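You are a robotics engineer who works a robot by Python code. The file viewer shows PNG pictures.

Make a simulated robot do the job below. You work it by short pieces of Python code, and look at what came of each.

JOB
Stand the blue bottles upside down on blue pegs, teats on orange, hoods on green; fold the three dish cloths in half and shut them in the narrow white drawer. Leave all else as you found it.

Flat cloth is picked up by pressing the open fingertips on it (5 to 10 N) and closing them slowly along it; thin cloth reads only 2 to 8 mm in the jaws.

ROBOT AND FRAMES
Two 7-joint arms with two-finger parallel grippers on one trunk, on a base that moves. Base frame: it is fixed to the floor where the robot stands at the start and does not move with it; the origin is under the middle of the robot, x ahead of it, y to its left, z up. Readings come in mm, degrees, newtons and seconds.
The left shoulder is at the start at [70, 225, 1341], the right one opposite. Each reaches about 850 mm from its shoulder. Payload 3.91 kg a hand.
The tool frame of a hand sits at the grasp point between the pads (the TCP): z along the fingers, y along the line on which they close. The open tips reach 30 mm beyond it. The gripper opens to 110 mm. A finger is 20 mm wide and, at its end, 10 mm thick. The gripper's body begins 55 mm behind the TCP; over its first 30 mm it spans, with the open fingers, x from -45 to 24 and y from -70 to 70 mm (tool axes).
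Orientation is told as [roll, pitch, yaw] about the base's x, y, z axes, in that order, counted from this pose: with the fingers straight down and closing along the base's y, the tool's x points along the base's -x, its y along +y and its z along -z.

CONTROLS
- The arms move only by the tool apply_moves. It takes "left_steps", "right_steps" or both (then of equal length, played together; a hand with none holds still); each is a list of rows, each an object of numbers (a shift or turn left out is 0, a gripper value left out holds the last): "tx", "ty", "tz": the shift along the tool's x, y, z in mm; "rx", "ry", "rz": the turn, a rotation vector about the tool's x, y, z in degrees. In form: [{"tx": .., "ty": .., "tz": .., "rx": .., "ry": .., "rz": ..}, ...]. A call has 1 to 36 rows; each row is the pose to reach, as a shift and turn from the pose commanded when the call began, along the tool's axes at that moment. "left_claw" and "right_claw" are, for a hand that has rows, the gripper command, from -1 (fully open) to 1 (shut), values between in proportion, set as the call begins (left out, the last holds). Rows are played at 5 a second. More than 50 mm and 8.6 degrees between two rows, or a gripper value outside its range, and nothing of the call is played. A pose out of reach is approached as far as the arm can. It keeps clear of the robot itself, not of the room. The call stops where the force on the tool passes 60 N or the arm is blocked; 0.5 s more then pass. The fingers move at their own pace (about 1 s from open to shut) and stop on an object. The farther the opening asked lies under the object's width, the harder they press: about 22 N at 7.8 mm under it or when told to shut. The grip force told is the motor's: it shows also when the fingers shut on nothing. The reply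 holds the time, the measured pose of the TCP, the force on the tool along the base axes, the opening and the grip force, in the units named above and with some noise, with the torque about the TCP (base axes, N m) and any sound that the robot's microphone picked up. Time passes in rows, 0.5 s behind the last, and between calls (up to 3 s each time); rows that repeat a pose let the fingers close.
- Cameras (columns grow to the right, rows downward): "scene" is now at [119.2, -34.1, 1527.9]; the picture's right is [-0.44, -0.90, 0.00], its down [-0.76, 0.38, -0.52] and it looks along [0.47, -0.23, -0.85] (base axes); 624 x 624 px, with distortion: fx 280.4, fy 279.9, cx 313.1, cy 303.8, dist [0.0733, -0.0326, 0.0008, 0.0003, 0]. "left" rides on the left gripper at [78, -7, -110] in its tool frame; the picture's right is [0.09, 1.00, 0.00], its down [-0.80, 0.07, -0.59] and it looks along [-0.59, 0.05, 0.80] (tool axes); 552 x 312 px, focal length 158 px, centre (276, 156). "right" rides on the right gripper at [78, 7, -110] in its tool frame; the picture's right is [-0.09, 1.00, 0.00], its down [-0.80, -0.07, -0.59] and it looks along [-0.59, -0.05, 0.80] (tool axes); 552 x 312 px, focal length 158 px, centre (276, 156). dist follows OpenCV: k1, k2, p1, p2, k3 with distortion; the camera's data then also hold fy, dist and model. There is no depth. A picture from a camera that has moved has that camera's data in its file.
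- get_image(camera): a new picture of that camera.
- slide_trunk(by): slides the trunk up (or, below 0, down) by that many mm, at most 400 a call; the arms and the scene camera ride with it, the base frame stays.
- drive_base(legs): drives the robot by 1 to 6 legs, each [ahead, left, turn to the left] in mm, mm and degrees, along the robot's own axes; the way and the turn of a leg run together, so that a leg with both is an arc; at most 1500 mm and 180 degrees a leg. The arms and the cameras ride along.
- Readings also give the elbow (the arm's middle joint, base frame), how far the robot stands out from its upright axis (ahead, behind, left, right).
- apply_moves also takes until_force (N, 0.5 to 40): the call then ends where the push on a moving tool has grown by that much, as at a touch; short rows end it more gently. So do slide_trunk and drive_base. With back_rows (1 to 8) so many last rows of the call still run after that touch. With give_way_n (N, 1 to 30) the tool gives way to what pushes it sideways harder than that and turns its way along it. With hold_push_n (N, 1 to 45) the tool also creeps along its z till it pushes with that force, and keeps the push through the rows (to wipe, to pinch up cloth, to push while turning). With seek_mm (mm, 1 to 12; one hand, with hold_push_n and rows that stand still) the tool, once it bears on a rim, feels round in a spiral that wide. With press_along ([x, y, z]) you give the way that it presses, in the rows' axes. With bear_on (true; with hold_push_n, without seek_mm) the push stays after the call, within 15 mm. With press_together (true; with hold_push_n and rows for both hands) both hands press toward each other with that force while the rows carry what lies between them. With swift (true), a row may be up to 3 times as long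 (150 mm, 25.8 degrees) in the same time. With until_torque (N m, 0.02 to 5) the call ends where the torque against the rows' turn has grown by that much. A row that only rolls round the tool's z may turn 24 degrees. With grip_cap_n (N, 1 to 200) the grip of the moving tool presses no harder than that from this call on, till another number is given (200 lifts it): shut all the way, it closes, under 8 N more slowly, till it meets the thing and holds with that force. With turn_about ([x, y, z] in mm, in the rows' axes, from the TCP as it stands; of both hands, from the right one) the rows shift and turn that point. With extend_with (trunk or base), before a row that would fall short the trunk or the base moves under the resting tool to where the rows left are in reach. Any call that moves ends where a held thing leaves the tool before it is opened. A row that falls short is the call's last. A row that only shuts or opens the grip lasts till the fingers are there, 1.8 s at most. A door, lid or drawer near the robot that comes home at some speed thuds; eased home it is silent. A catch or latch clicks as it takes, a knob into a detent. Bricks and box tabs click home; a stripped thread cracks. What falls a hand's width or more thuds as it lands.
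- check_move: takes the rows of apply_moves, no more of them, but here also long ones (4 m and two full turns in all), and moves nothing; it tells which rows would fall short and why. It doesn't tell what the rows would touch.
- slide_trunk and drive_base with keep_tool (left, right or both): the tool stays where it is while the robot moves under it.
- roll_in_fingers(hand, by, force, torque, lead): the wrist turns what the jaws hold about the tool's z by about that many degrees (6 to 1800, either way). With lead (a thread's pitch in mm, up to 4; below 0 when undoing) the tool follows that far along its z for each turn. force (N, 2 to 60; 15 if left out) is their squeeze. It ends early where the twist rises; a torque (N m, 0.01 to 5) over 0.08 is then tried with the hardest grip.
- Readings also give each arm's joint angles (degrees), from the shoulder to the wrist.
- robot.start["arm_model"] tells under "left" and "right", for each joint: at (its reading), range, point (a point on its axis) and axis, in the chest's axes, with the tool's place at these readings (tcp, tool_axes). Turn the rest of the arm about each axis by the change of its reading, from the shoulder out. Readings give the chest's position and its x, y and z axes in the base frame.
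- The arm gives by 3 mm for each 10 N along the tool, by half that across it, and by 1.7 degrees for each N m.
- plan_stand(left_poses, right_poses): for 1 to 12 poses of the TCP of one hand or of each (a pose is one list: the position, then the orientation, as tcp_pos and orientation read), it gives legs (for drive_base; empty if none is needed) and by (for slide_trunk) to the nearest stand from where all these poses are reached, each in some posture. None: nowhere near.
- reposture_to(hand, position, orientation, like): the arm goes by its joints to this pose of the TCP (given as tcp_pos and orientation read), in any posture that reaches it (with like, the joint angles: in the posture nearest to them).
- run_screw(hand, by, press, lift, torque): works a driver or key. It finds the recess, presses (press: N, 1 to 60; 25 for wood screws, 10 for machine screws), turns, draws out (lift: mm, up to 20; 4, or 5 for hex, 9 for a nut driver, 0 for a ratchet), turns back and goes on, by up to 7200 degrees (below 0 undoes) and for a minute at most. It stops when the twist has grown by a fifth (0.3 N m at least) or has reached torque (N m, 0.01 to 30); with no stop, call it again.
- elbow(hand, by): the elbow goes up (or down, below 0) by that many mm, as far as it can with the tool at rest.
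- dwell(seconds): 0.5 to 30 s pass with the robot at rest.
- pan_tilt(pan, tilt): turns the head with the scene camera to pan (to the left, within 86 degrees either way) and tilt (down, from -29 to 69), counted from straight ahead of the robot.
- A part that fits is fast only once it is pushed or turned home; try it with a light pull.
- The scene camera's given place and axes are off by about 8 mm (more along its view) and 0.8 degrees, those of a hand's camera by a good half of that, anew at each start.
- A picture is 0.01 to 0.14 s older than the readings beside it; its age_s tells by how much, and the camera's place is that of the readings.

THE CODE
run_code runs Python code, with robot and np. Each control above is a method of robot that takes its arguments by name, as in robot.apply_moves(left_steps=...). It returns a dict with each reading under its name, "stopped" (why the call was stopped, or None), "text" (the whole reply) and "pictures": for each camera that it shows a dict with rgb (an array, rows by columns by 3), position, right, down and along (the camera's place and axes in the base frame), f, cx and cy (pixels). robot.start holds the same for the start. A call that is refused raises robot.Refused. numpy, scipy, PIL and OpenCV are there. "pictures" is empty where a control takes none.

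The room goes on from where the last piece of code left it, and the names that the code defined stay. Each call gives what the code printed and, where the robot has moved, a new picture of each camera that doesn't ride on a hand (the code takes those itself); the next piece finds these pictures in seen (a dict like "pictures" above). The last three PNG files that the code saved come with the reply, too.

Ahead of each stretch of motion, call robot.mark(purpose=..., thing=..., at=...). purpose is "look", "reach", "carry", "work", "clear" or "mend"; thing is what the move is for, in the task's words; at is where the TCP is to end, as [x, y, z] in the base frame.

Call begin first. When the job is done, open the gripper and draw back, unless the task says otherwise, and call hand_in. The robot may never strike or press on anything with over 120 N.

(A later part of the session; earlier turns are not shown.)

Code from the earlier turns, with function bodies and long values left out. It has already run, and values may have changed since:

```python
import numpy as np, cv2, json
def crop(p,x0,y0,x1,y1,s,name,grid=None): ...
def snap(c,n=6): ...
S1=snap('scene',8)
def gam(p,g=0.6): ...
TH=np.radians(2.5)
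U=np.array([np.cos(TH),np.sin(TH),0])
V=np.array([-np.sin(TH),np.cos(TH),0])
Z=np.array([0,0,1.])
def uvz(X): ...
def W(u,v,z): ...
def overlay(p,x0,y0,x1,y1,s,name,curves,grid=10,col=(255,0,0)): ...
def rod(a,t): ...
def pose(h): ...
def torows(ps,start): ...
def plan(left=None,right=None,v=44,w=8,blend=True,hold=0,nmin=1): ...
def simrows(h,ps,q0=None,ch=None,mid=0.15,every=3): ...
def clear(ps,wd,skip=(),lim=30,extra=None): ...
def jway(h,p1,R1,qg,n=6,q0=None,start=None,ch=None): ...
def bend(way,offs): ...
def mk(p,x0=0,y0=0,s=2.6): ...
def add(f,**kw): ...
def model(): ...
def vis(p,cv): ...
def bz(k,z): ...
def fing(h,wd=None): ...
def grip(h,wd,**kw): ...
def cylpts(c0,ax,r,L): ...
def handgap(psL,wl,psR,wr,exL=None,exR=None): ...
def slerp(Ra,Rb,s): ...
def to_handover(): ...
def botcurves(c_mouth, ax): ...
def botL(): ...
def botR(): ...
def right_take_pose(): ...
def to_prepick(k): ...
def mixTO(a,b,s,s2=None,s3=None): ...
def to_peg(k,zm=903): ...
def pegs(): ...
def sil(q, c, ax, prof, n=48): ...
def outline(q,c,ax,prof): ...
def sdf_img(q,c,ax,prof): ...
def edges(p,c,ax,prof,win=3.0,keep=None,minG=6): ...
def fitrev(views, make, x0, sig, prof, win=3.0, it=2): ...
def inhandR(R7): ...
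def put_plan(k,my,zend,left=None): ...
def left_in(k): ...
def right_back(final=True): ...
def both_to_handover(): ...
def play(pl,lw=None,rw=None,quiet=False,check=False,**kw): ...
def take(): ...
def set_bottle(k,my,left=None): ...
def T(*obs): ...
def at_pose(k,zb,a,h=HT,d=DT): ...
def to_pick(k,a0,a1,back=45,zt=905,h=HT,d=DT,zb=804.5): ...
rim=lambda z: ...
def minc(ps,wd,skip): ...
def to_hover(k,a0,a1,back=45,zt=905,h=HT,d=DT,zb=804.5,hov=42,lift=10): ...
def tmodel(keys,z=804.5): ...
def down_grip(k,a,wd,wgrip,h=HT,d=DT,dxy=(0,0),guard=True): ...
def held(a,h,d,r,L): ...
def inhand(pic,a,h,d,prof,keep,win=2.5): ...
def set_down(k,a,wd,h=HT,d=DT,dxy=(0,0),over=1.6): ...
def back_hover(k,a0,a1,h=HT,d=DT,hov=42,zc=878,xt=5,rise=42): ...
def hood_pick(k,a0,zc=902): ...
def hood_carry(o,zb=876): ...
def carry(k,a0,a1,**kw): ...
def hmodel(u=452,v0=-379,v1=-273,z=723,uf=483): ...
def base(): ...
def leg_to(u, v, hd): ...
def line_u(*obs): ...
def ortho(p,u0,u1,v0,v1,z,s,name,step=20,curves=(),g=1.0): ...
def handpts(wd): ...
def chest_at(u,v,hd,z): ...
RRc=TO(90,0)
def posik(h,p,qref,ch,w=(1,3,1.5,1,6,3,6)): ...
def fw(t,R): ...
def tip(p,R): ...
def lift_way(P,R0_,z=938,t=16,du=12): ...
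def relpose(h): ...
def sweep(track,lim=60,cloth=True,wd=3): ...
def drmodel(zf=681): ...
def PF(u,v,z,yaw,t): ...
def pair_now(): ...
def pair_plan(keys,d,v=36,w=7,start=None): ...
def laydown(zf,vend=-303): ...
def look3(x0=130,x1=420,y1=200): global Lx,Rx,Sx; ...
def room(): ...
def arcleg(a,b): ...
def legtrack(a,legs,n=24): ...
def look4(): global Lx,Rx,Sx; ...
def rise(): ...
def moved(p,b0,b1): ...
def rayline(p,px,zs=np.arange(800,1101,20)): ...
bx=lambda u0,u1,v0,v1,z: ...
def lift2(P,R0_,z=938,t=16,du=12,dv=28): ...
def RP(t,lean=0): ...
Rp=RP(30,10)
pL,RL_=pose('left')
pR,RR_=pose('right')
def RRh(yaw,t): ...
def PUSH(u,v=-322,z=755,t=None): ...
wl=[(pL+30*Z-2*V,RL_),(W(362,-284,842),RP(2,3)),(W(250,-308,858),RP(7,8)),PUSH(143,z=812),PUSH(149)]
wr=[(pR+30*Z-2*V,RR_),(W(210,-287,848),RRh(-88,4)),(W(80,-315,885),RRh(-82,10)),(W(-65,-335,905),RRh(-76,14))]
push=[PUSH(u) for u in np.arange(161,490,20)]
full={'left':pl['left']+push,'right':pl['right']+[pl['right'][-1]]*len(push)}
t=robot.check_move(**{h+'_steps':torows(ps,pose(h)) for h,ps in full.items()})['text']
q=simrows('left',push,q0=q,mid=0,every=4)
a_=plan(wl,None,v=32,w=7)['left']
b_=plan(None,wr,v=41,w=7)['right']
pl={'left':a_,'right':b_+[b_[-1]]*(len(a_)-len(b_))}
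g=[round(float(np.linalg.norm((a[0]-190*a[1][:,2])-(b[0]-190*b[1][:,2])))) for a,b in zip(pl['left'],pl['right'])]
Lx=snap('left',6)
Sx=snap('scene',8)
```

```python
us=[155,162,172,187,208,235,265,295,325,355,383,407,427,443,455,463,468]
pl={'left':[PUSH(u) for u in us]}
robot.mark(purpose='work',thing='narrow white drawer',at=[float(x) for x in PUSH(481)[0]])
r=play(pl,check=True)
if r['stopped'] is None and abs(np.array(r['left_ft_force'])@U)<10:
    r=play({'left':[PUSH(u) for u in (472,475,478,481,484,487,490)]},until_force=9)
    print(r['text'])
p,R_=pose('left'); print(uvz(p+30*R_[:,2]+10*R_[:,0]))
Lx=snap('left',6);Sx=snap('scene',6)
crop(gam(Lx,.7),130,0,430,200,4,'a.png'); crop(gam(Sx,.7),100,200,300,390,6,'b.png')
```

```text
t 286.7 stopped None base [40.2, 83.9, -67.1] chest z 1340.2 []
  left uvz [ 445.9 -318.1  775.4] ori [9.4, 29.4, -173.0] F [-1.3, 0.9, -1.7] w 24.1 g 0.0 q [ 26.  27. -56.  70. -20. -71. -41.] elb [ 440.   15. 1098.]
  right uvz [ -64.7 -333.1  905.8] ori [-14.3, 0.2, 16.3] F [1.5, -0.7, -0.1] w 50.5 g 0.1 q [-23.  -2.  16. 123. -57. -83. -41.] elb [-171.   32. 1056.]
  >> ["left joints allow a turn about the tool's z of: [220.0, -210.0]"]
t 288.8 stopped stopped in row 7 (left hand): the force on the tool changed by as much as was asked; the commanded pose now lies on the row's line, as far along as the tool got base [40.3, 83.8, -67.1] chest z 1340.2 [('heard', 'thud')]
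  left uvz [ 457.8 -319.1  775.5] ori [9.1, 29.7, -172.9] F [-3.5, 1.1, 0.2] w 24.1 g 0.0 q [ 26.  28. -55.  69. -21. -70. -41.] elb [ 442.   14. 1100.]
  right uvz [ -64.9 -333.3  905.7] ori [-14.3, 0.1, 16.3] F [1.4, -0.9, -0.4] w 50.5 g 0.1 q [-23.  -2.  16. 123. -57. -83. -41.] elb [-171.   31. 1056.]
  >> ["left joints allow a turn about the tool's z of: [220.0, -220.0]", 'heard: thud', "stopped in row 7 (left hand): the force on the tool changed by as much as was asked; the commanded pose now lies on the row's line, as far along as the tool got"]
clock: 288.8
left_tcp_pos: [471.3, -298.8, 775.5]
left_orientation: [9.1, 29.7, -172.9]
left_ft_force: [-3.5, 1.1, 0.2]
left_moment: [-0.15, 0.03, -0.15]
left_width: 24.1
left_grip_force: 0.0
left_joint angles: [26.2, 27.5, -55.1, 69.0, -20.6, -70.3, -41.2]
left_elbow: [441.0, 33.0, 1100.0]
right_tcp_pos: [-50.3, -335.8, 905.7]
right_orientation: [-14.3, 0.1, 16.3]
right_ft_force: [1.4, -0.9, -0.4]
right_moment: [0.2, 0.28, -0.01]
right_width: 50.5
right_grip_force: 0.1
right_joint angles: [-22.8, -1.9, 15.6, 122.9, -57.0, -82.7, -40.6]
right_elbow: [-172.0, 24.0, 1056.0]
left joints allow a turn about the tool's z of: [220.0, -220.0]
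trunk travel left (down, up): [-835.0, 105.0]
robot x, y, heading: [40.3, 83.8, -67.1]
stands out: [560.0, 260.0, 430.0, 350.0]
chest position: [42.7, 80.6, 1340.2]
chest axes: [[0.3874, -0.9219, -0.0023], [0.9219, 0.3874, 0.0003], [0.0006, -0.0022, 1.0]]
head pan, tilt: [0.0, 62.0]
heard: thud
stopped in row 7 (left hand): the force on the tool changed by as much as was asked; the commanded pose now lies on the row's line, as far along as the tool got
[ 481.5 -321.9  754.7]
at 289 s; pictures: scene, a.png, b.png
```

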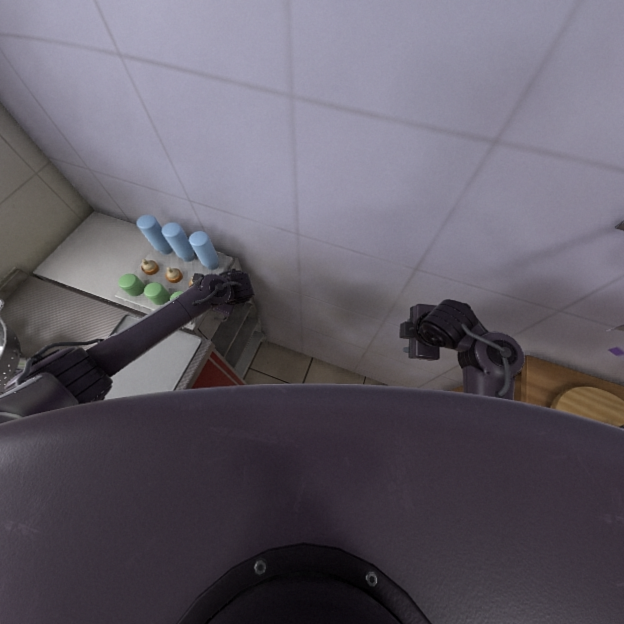

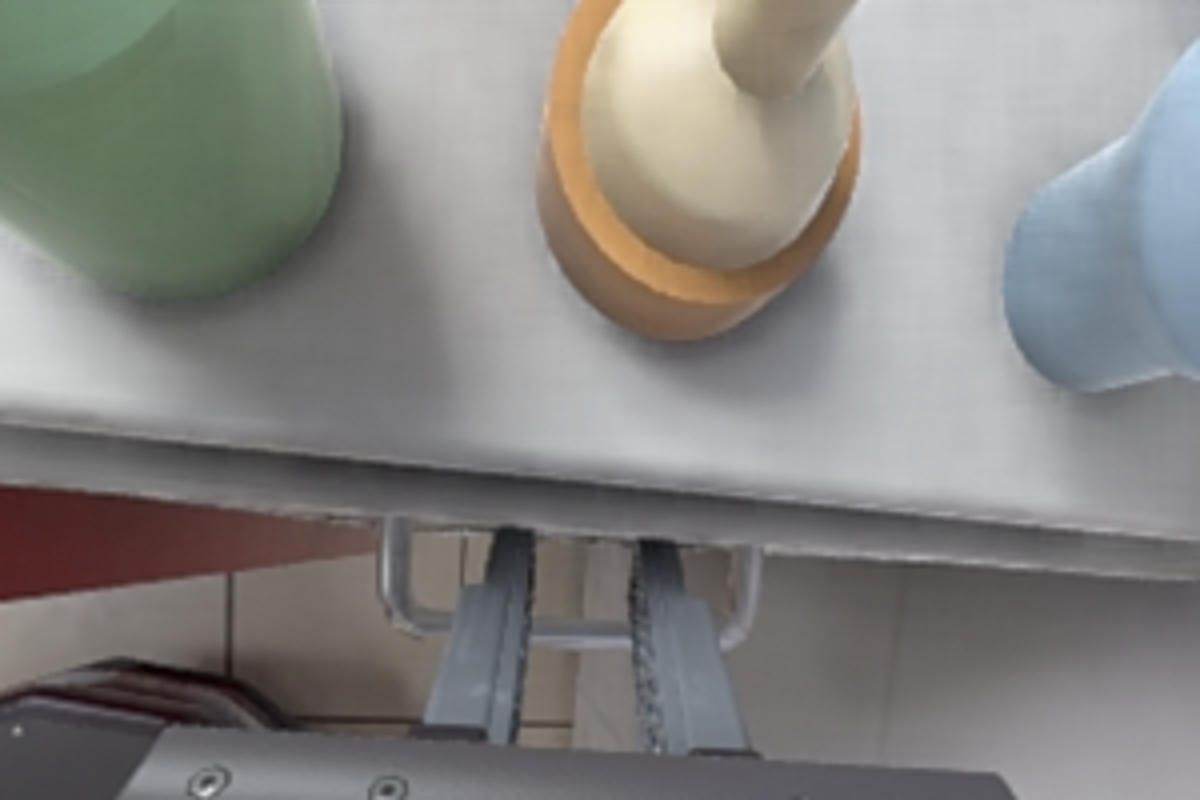

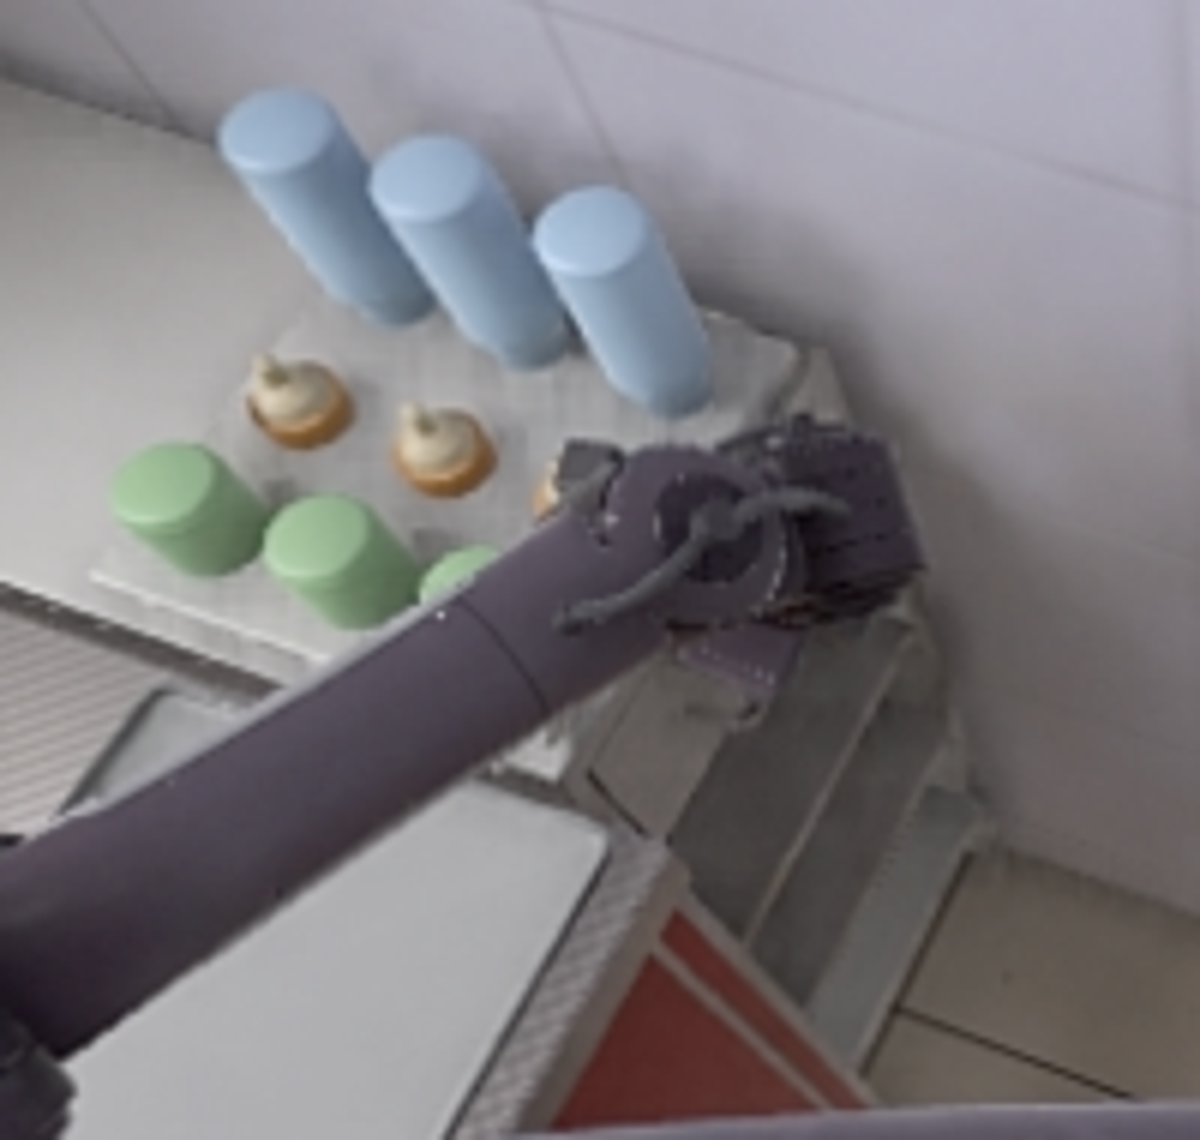

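```python
p,R_=pose('left')
pl=plan([(p-25*U+10*Z,R_),(W(330,-308,850),RP(22,6)),(W(210,-300,890),RP(12,2))],None,v=36,w=7)
pl['right']=[pose('right')]*len(pl['left'])
clear(pl['left'],110,lim=50,skip=('drF','drL','drR','drB')); handgap(pl['left'],110,pl['right'],110)
robot.mark(purpose='clear',thing='narrow white drawer',at=[float(x) for x in pl['left'][-1][0]])
r=play(pl,lw=110,rw=110,check=True)
Sx=snap('scene',8)
bar=np.array([W(481,-379,723),W(448.5,-379,723),W(448.5,-271,723),W(481,-271,723)])
crop(gam(Sx,.7),100,200,290,370,6,'a.png')
overlay(gam(Sx,.6),185,255,265,345,11,'b.png',[bar,np.array([W(481,v,z) for v,z in[(-442,780),(-207,780),(-207,662),(-442,662),(-442,780)]])],10)
```

```text
clearance {'cab': (12, 0), 'rack': (33, 0)}
hand gap 134 at row 9
t 291.2 stopped None base [40.2, 83.9, -67.1] chest z 1340.2 []
  left uvz [ 210.1 -301.1  889.3] ori [2.1, 12.4, -176.5] F [0.5, 1.9, 0.2] w 109.9 g 0.1 q [   9.    2.  -36.   92.  -30. -102.  -44.] elb [ 300.   34. 1047.]
  right uvz [ -65.5 -333.3  905.4] ori [-14.1, 0.2, 16.3] F [0.6, -1.5, 1.0] w 109.9 g 0.0 q [-22.  -2.  16. 123. -57. -83. -41.] elb [-169.   31. 1056.]
  >> ["left joints allow a turn about the tool's z of: [90.0, -20.0]", "right joints allow a turn about the tool's z of: [330.0, -160.0]"]
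at 291 s; pictures: scene, a.png, b.png
```

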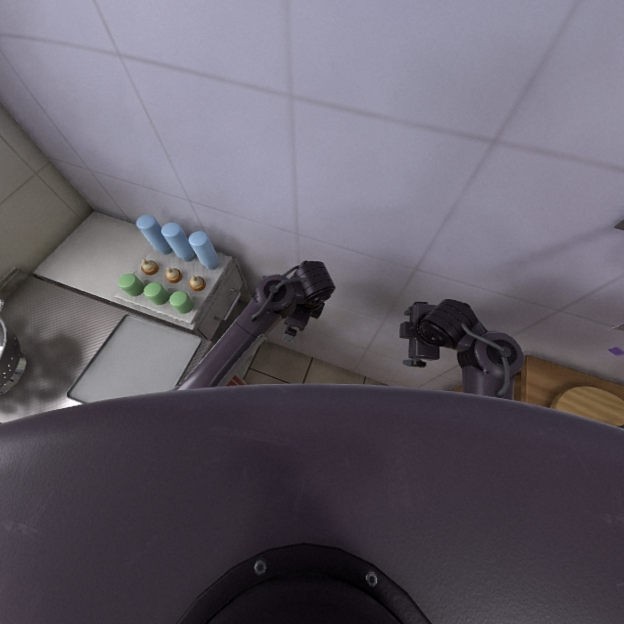

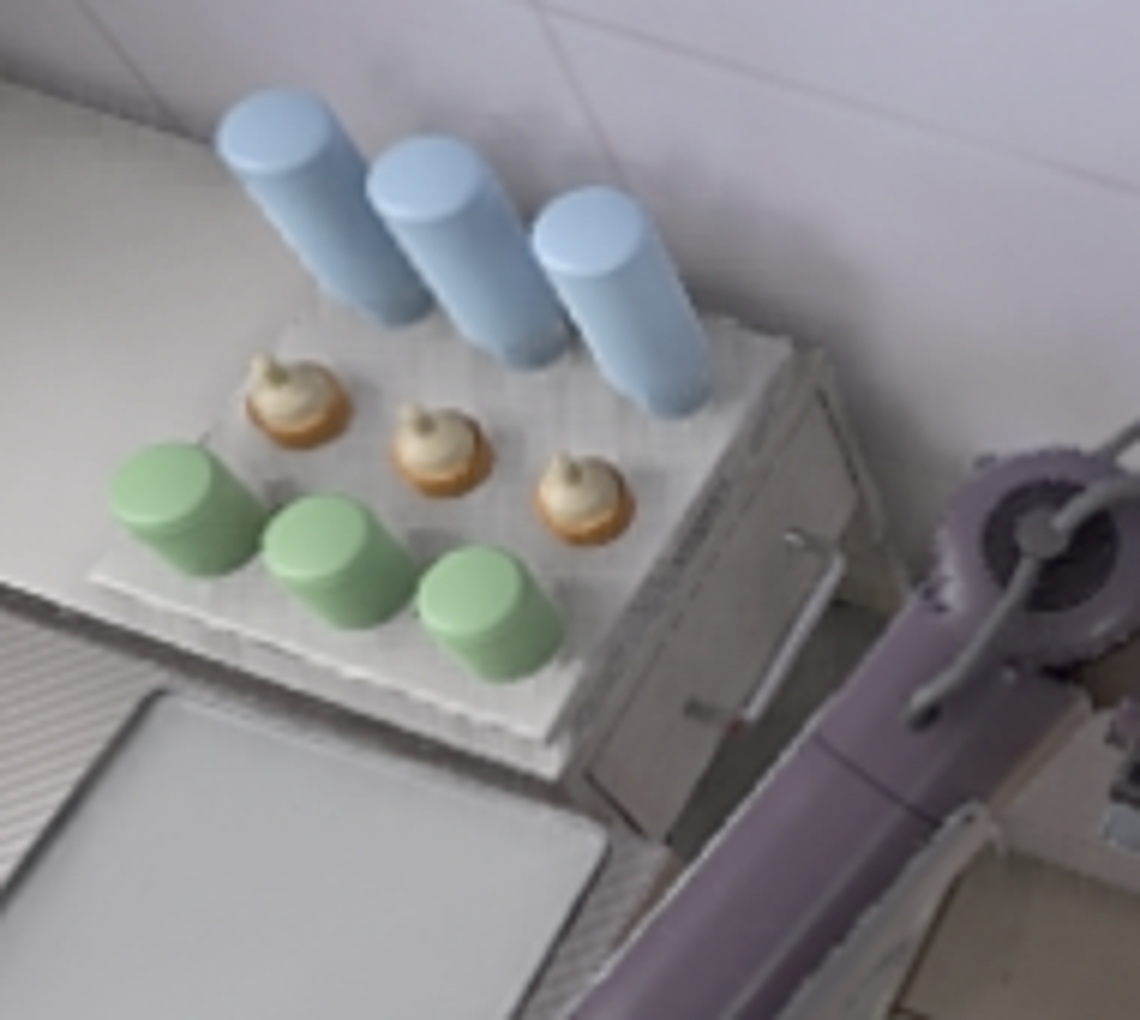

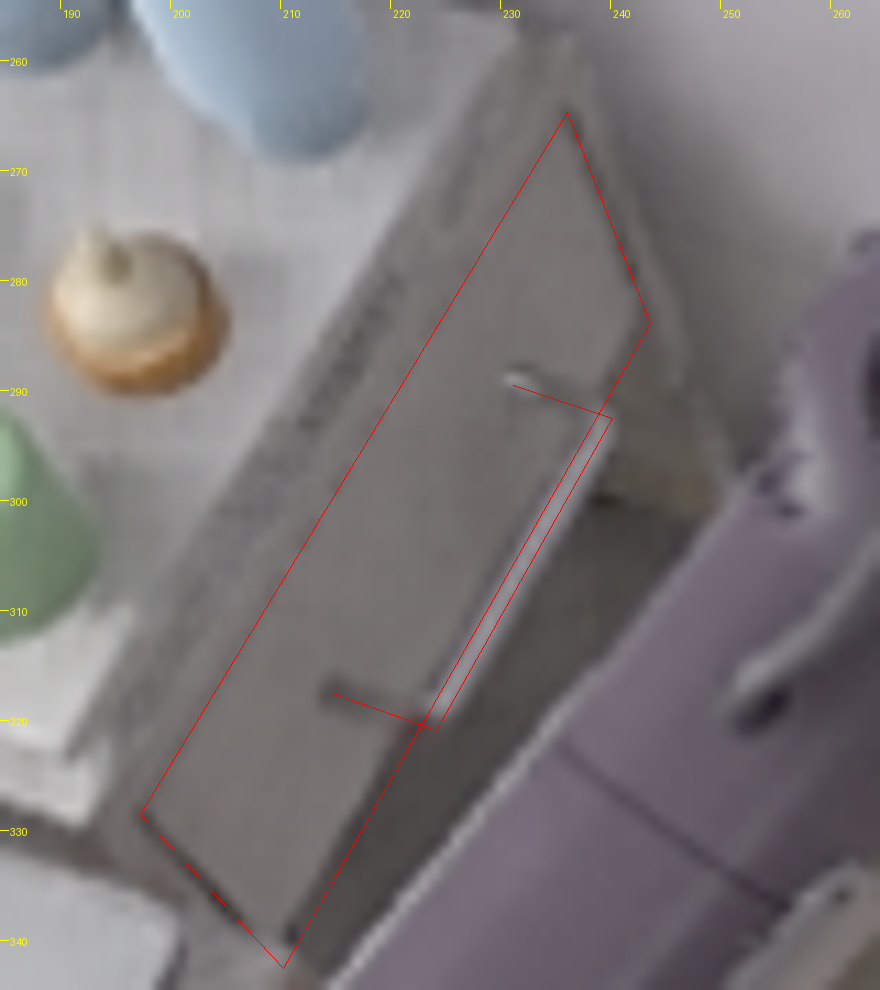

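```python
ortho(S1,400,950,300,1300,805,1.1,'a.png',g=.8,step=50)
```

```text
at 291 s; pictures: a.png
```

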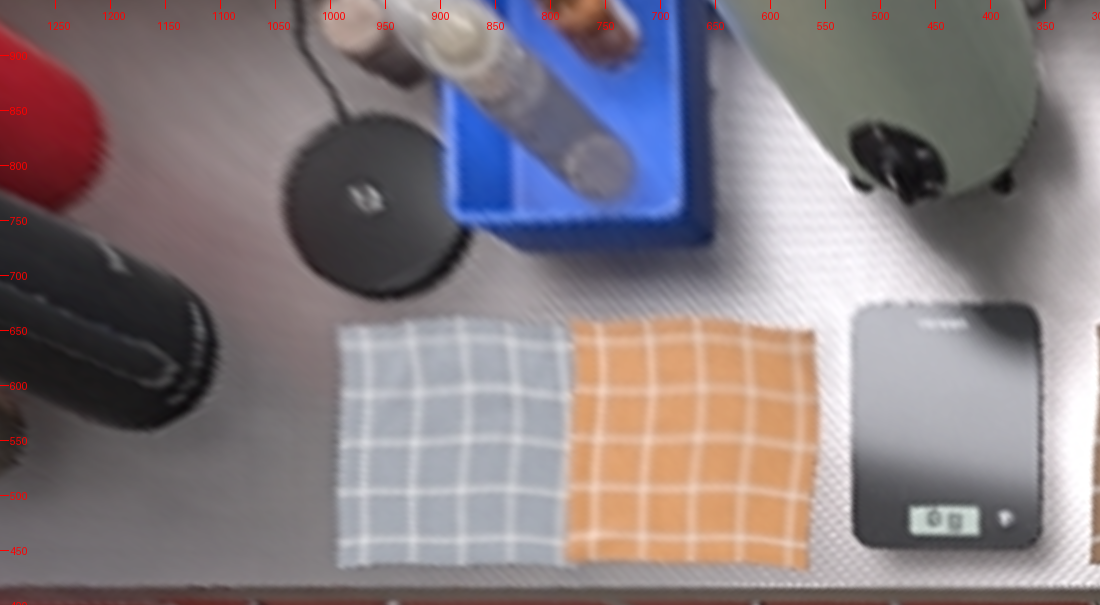

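Request:
hand_in()

```text
Handed in.
```

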